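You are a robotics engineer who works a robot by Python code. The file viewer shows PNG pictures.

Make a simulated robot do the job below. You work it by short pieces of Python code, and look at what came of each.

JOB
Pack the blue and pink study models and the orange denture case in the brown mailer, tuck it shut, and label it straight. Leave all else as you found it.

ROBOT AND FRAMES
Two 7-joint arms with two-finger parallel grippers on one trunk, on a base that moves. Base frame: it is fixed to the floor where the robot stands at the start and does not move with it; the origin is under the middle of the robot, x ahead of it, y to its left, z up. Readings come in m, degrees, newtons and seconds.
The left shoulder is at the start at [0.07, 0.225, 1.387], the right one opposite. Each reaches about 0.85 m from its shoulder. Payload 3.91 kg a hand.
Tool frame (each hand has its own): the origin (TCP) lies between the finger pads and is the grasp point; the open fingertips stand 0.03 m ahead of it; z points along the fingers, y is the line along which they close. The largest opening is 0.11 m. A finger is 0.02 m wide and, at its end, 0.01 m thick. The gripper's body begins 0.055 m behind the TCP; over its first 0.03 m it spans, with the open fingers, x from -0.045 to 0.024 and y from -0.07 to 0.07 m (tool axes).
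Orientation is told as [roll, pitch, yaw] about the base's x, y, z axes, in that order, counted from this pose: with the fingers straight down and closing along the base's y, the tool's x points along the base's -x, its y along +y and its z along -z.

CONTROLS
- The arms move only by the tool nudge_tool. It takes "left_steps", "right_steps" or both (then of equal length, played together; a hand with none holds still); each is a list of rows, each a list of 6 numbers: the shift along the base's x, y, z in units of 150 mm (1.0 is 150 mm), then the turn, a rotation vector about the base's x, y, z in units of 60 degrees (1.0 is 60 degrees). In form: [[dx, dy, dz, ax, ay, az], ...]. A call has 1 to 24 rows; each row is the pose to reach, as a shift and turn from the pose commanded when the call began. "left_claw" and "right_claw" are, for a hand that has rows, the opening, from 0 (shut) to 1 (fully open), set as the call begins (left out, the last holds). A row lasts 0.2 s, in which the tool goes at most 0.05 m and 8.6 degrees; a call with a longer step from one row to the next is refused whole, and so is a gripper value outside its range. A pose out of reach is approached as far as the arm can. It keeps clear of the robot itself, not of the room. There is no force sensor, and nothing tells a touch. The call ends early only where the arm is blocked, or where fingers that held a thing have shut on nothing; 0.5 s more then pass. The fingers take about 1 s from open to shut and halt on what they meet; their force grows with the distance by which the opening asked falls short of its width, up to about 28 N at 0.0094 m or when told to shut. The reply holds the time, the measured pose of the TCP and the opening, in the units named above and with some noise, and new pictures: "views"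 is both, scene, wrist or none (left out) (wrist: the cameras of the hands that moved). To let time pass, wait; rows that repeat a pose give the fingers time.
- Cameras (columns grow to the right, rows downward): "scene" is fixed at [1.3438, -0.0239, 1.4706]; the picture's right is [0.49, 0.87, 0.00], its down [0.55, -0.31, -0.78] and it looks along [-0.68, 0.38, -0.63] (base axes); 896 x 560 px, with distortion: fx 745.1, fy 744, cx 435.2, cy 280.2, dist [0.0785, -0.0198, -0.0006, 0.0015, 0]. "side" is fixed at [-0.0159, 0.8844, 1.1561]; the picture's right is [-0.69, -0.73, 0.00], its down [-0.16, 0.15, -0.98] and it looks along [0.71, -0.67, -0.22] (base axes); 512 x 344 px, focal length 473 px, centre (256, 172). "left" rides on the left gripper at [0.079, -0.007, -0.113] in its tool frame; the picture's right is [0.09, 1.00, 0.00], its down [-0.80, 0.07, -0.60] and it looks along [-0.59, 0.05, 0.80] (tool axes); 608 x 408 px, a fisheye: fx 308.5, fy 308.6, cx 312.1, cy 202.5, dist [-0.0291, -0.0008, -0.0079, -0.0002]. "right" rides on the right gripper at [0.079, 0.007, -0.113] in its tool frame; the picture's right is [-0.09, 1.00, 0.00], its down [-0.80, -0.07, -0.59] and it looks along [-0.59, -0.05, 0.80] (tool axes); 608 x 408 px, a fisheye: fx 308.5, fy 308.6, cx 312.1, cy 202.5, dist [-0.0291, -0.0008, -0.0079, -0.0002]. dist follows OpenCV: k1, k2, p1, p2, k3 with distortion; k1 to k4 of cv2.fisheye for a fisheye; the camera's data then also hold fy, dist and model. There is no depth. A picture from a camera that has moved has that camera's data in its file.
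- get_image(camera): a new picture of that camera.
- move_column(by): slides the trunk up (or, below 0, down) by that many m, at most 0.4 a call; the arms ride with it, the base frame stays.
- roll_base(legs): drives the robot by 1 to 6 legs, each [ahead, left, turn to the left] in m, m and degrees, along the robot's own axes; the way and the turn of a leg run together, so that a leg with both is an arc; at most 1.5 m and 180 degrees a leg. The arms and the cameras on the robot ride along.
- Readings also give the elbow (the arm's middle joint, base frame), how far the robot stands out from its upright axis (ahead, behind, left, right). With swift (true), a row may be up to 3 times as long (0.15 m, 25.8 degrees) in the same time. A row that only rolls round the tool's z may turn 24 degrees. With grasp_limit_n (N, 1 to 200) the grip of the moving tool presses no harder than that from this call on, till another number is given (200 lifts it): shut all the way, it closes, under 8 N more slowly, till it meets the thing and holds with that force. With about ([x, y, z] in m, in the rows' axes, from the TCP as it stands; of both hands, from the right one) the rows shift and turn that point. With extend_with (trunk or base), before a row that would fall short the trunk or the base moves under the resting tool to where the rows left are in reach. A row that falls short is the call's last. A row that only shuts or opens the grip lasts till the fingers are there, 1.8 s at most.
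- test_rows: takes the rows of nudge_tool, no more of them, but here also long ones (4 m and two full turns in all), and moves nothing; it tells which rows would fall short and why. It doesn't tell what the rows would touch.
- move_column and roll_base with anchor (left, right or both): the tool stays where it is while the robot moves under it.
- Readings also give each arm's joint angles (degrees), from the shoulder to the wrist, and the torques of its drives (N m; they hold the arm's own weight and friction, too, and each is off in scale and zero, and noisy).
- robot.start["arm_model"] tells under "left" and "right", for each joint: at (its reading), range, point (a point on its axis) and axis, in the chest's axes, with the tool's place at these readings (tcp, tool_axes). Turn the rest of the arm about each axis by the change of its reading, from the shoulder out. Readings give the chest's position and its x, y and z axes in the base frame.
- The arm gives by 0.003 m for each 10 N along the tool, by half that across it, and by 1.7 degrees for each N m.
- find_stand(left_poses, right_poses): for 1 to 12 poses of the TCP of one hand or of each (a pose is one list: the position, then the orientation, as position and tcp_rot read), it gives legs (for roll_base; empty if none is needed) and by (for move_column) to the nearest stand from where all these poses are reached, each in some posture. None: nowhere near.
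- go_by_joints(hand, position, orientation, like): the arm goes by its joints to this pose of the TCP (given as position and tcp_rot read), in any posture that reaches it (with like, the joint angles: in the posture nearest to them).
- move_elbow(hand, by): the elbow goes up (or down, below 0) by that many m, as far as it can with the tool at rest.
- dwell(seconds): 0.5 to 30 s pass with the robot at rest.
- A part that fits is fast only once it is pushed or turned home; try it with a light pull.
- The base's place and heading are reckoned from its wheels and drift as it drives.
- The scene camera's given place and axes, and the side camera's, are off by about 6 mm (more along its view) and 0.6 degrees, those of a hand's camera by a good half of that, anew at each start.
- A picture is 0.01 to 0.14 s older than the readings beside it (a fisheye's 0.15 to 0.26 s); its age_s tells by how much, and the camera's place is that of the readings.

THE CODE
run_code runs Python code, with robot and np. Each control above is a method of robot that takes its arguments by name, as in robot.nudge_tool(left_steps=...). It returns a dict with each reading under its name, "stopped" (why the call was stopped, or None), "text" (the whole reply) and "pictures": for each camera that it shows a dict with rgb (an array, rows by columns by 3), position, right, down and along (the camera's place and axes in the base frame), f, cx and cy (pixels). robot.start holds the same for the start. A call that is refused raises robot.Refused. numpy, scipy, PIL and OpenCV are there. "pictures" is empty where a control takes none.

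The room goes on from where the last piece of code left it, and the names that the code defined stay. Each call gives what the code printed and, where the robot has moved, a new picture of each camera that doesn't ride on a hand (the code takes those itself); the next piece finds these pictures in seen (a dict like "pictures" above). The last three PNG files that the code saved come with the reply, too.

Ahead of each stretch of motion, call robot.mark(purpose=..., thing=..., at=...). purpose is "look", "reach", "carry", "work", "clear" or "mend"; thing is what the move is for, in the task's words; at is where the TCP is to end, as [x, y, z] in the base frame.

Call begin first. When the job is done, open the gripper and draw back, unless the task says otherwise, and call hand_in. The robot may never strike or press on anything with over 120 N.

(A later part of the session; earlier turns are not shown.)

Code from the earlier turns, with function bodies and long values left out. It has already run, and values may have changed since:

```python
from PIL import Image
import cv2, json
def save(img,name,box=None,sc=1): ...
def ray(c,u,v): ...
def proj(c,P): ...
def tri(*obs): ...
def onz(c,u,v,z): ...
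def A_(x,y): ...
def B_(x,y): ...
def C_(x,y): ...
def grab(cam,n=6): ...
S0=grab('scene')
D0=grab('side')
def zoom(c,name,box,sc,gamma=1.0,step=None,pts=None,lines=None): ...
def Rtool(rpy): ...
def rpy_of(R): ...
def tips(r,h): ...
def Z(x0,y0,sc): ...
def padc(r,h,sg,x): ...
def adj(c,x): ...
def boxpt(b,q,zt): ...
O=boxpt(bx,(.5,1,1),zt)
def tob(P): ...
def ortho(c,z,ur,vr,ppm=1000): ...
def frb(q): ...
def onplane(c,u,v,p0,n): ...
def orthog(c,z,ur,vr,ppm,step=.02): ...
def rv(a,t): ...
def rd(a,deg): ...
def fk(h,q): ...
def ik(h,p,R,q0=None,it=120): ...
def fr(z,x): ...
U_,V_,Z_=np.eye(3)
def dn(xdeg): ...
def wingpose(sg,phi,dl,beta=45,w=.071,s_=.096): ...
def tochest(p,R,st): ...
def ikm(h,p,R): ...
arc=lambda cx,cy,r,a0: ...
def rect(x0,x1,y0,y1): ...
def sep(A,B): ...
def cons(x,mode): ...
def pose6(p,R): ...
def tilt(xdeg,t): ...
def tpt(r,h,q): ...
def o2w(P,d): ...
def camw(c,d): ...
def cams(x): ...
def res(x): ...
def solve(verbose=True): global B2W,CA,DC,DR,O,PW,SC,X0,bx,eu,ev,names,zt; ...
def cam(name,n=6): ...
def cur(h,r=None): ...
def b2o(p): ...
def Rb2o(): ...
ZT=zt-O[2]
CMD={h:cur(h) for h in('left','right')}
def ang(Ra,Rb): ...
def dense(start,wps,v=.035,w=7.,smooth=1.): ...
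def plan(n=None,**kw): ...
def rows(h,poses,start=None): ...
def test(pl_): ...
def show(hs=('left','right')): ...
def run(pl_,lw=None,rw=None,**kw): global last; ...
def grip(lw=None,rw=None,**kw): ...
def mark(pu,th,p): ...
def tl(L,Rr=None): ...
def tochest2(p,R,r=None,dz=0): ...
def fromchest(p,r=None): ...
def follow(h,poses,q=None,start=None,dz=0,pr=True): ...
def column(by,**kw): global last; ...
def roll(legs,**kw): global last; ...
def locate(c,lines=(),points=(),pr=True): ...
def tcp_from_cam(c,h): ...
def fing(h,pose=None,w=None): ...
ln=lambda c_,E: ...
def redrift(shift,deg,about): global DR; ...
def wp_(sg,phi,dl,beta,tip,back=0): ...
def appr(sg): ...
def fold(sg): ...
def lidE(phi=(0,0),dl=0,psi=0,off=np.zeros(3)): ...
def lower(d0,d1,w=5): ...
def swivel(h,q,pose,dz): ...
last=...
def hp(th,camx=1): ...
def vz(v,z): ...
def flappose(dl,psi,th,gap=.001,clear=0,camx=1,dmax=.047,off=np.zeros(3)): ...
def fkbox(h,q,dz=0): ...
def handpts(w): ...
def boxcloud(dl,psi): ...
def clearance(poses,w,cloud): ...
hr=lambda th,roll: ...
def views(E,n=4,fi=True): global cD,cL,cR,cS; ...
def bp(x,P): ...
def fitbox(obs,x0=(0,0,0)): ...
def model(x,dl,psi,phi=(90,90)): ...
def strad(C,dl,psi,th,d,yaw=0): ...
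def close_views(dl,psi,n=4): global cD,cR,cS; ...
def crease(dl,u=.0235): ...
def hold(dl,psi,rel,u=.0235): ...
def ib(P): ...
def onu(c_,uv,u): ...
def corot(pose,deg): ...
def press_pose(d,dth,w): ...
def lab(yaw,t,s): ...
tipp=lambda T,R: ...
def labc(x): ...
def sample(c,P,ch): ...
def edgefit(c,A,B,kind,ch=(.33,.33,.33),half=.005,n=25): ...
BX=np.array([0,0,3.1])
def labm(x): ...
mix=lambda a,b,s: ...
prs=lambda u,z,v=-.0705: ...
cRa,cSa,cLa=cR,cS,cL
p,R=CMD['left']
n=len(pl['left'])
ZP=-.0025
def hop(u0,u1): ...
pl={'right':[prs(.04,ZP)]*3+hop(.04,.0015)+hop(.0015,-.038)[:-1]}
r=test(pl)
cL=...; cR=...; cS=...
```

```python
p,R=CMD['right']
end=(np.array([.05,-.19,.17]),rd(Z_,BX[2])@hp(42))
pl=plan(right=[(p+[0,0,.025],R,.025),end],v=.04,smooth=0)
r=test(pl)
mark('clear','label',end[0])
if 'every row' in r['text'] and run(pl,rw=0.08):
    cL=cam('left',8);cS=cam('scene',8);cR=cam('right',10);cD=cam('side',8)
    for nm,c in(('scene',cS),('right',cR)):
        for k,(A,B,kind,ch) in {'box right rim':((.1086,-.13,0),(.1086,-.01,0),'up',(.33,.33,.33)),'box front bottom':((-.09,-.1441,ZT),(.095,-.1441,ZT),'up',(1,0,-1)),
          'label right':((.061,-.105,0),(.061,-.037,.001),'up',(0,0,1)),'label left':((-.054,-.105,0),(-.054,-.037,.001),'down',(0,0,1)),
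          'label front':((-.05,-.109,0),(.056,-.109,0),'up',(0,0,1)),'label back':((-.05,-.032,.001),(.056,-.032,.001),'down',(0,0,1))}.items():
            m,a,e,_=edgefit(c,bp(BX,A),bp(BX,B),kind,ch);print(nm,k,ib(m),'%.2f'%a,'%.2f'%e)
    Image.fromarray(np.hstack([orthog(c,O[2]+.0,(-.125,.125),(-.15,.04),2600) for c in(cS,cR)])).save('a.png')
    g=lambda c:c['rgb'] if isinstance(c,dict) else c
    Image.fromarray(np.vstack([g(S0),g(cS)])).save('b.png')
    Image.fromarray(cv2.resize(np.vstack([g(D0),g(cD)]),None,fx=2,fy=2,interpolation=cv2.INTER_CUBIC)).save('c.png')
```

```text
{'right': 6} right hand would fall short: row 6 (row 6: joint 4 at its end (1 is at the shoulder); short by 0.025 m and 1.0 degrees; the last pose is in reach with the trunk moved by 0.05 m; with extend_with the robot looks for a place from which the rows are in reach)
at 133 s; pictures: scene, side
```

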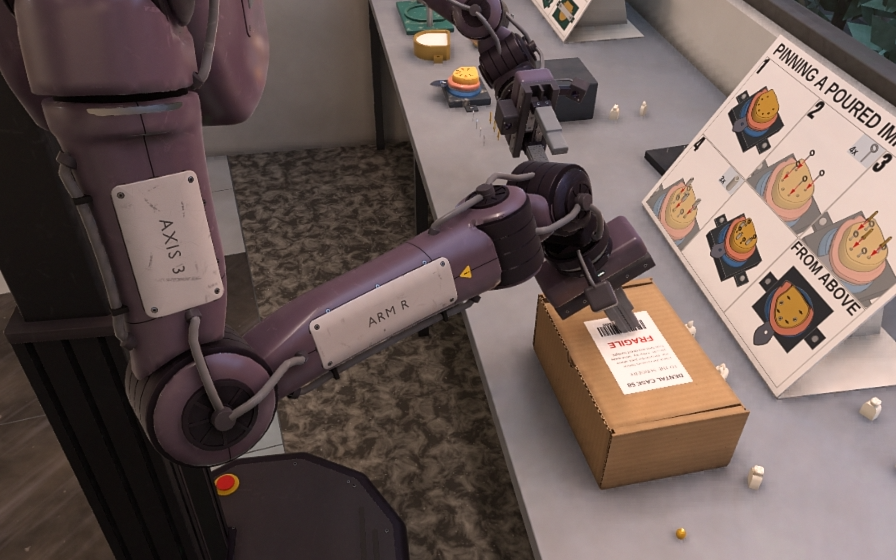

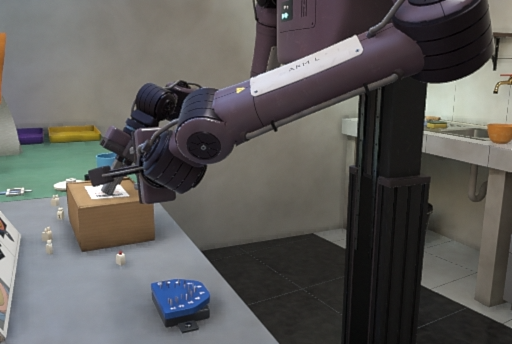

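```python
for e_ in [(np.array([.05,-.145,.165]),35),(np.array([.05,-.13,.16]),33),(np.array([.04,-.12,.15]),33)]:
    end=(e_[0],rd(Z_,BX[2])@hp(e_[1]))
    pl=plan(right=[(p+[0,0,.025],R,.025),end],v=.036,smooth=0)
    r=test(pl)
    if 'every row' in r['text']: break
mark('clear','label',end[0])
if 'every row' in r['text'] and run(pl,rw=0.08):
    cL=cam('left',8);cS=cam('scene',8);cR=cam('right',10);cD=cam('side',8)
    for nm,c in(('scene',cS),('right',cR)):
        for k,(A,B,kind,ch) in {'box right rim':((.1086,-.13,0),(.1086,-.01,0),'up',(.33,.33,.33)),'box front bottom':((-.09,-.1441,ZT),(.095,-.1441,ZT),'up',(1,0,-1)),
          'label right':((.061,-.105,0),(.061,-.037,.001),'up',(0,0,1)),'label left':((-.054,-.105,0),(-.054,-.037,.001),'down',(0,0,1)),
          'label front':((-.05,-.109,0),(.056,-.109,0),'up',(0,0,1)),'label back':((-.05,-.032,.001),(.056,-.032,.001),'down',(0,0,1))}.items():
            m,a,e,_=edgefit(c,bp(BX,A),bp(BX,B),kind,ch);print(nm,k,ib(m),'%.2f'%a,'%.2f'%e)
    Image.fromarray(np.hstack([orthog(c,O[2]+.0,(-.125,.125),(-.15,.04),2600) for c in(cS,cR)])).save('a.png')
    g=lambda c:c['rgb'] if isinstance(c,dict) else c
    Image.fromarray(np.vstack([g(S0),g(cS)])).save('b.png')
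    Image.fromarray(cv2.resize(np.vstack([g(D0),g(cD)]),None,fx=2,fy=2,interpolation=cv2.INTER_CUBIC)).save('c.png')
```

```text
{'right': 6} every row is in reach
t 134.8
right p [ 0.0489 -0.1463  0.1631] err mm [-1.1 -1.3 -1.9] deg 0.4 w 0.0793 q [-21.9, -9.2, 3.4, 140.7, -10.2, -83.8, -94.6] tq [3.68, -0.97, -0.51, 8.68, 0.05, 0.47, -0.18]
scene box right rim [ 0.108 -0.07   0.   ] 3.02 0.06
scene box front bottom [ 0.0025 -0.1427 -0.0871] 3.06 0.11
scene label right [ 0.0605 -0.071   0.0005] 3.51 0.17
scene label left [-0.0531 -0.071   0.0005] 4.00 0.17
scene label front [ 0.003 -0.109  0.   ] 3.10 0.10
scene label back [ 0.003  -0.0322  0.001 ] 2.66 0.08
right box right rim [ 0.1084 -0.07    0.    ] 3.50 0.11
right box front bottom [ 0.0025 -0.1437 -0.0871] 3.50 0.13
right label right [ 0.0597 -0.071   0.0005] 2.98 0.13
right label left [-0.054  -0.071   0.0005] 3.10 0.20
right label front [ 0.003  -0.1096  0.    ] 3.17 0.15
right label back [ 0.003  -0.0321  0.001 ] 2.96 0.33
at 135 s; pictures: scene, side, a.png, b.png, c.png
```

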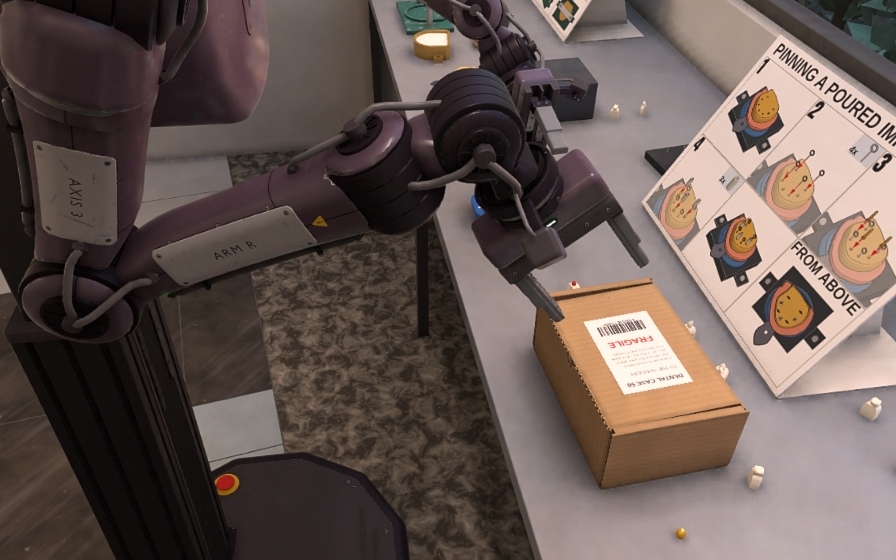

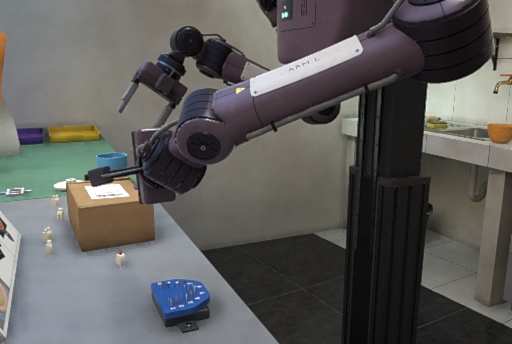

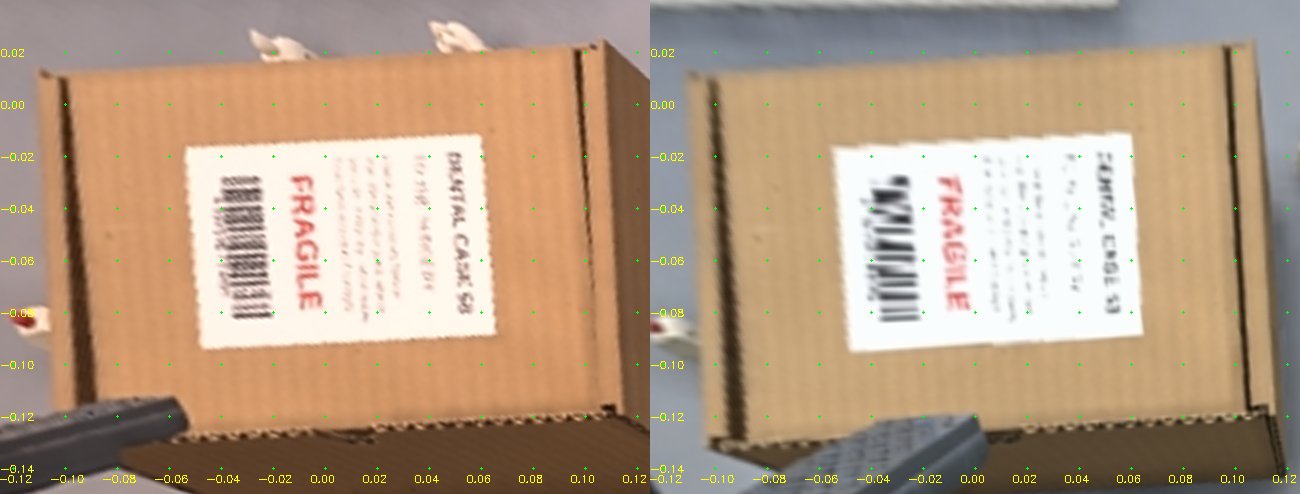

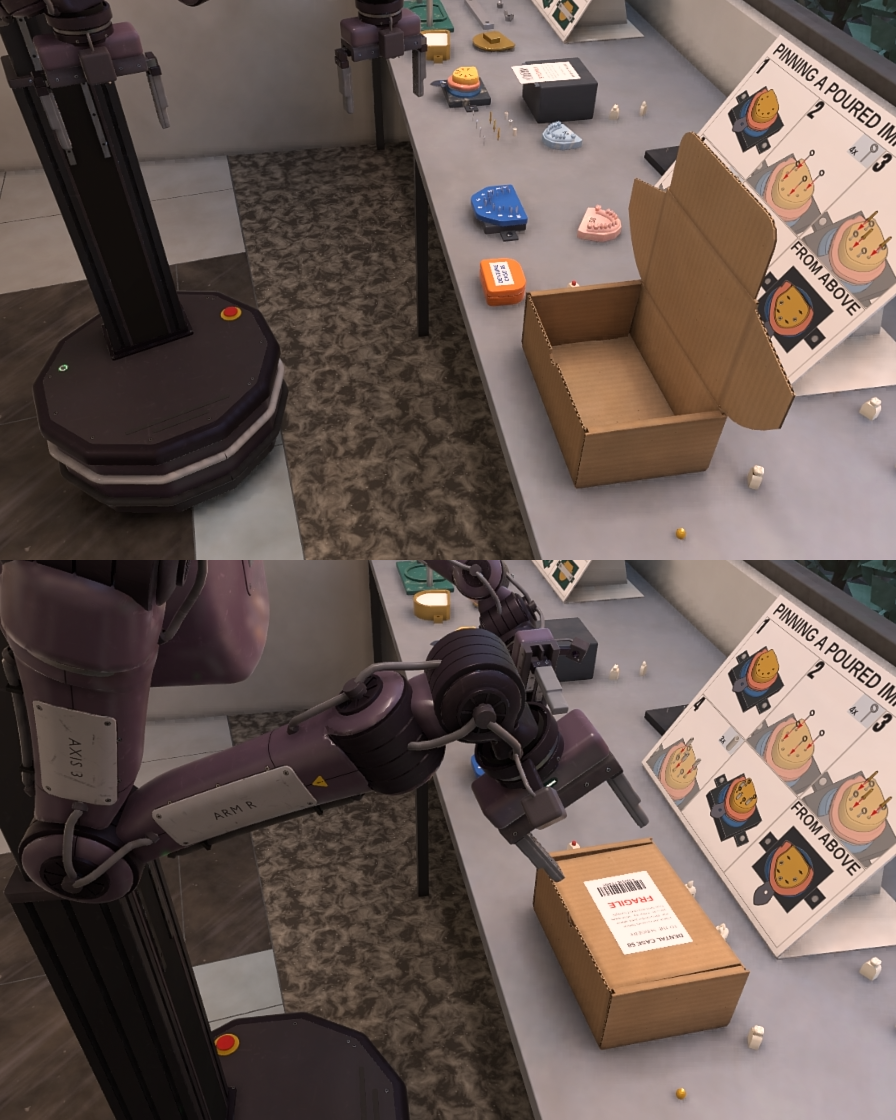

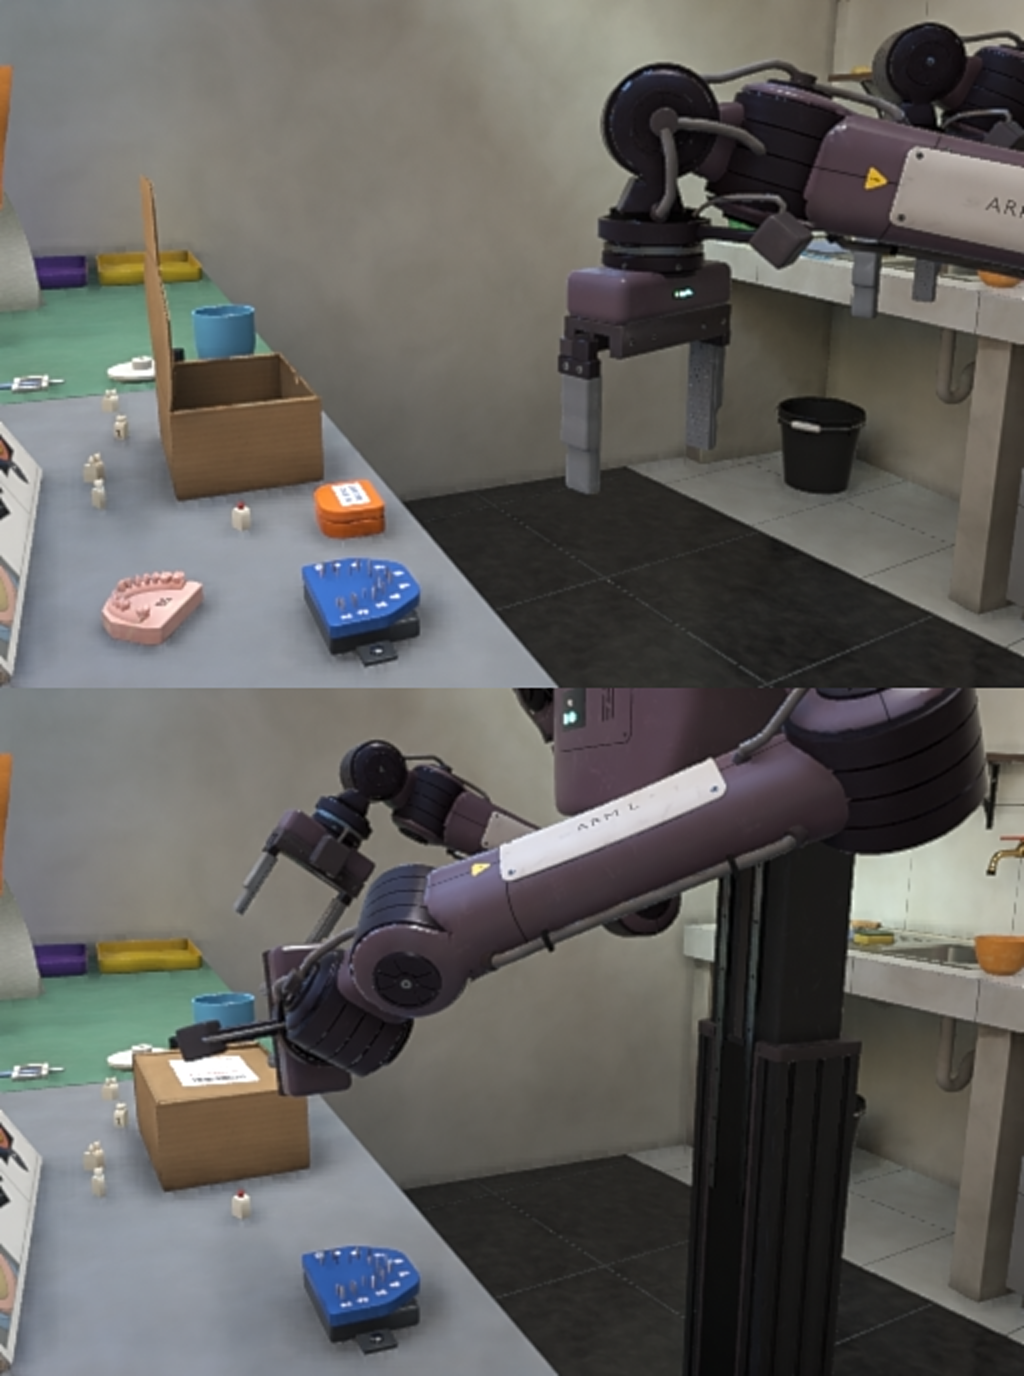

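```python
Image.fromarray(np.hstack([zoom(c,None,(420,20,545,160),5,.9) for c in(S0,cSa)])).save('a.png')
print('mailer centre moved',np.linalg.norm(bp(BX,[0,-.072,0])-[0,-.072,0]))
```

```text
mailer centre moved 0.01758845246590223
at 135 s; pictures: a.png
```

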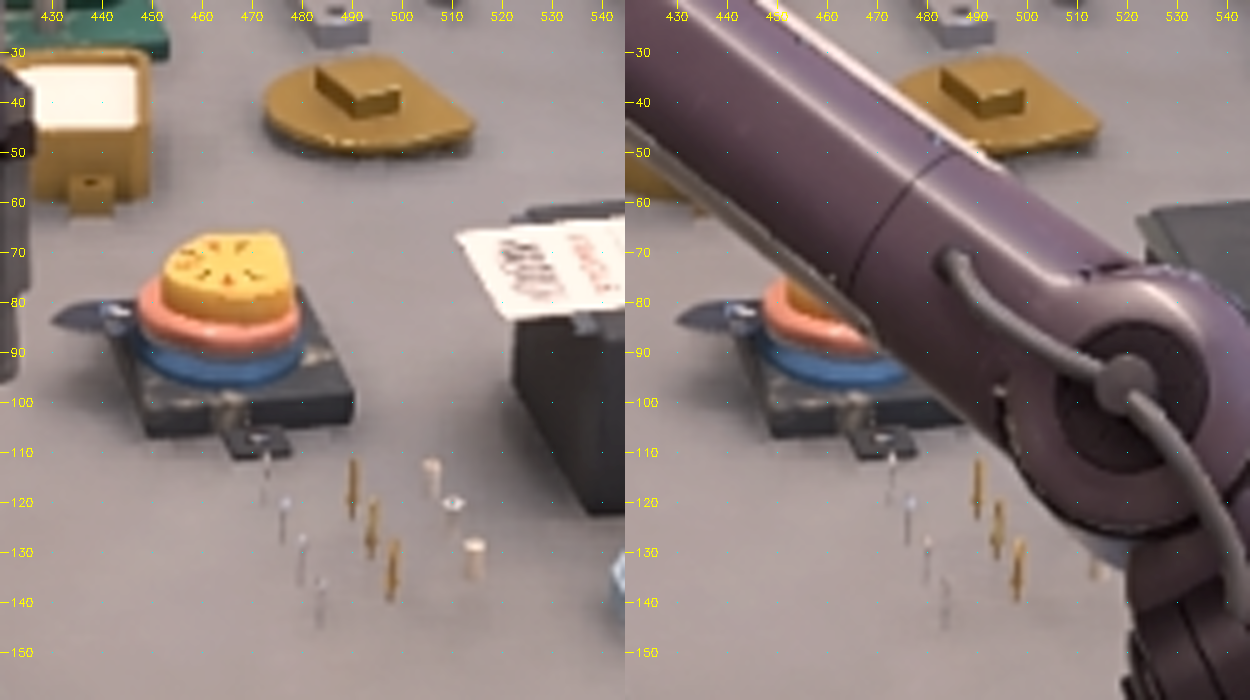

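Request:
hand_in()

```text
Handed in.
```

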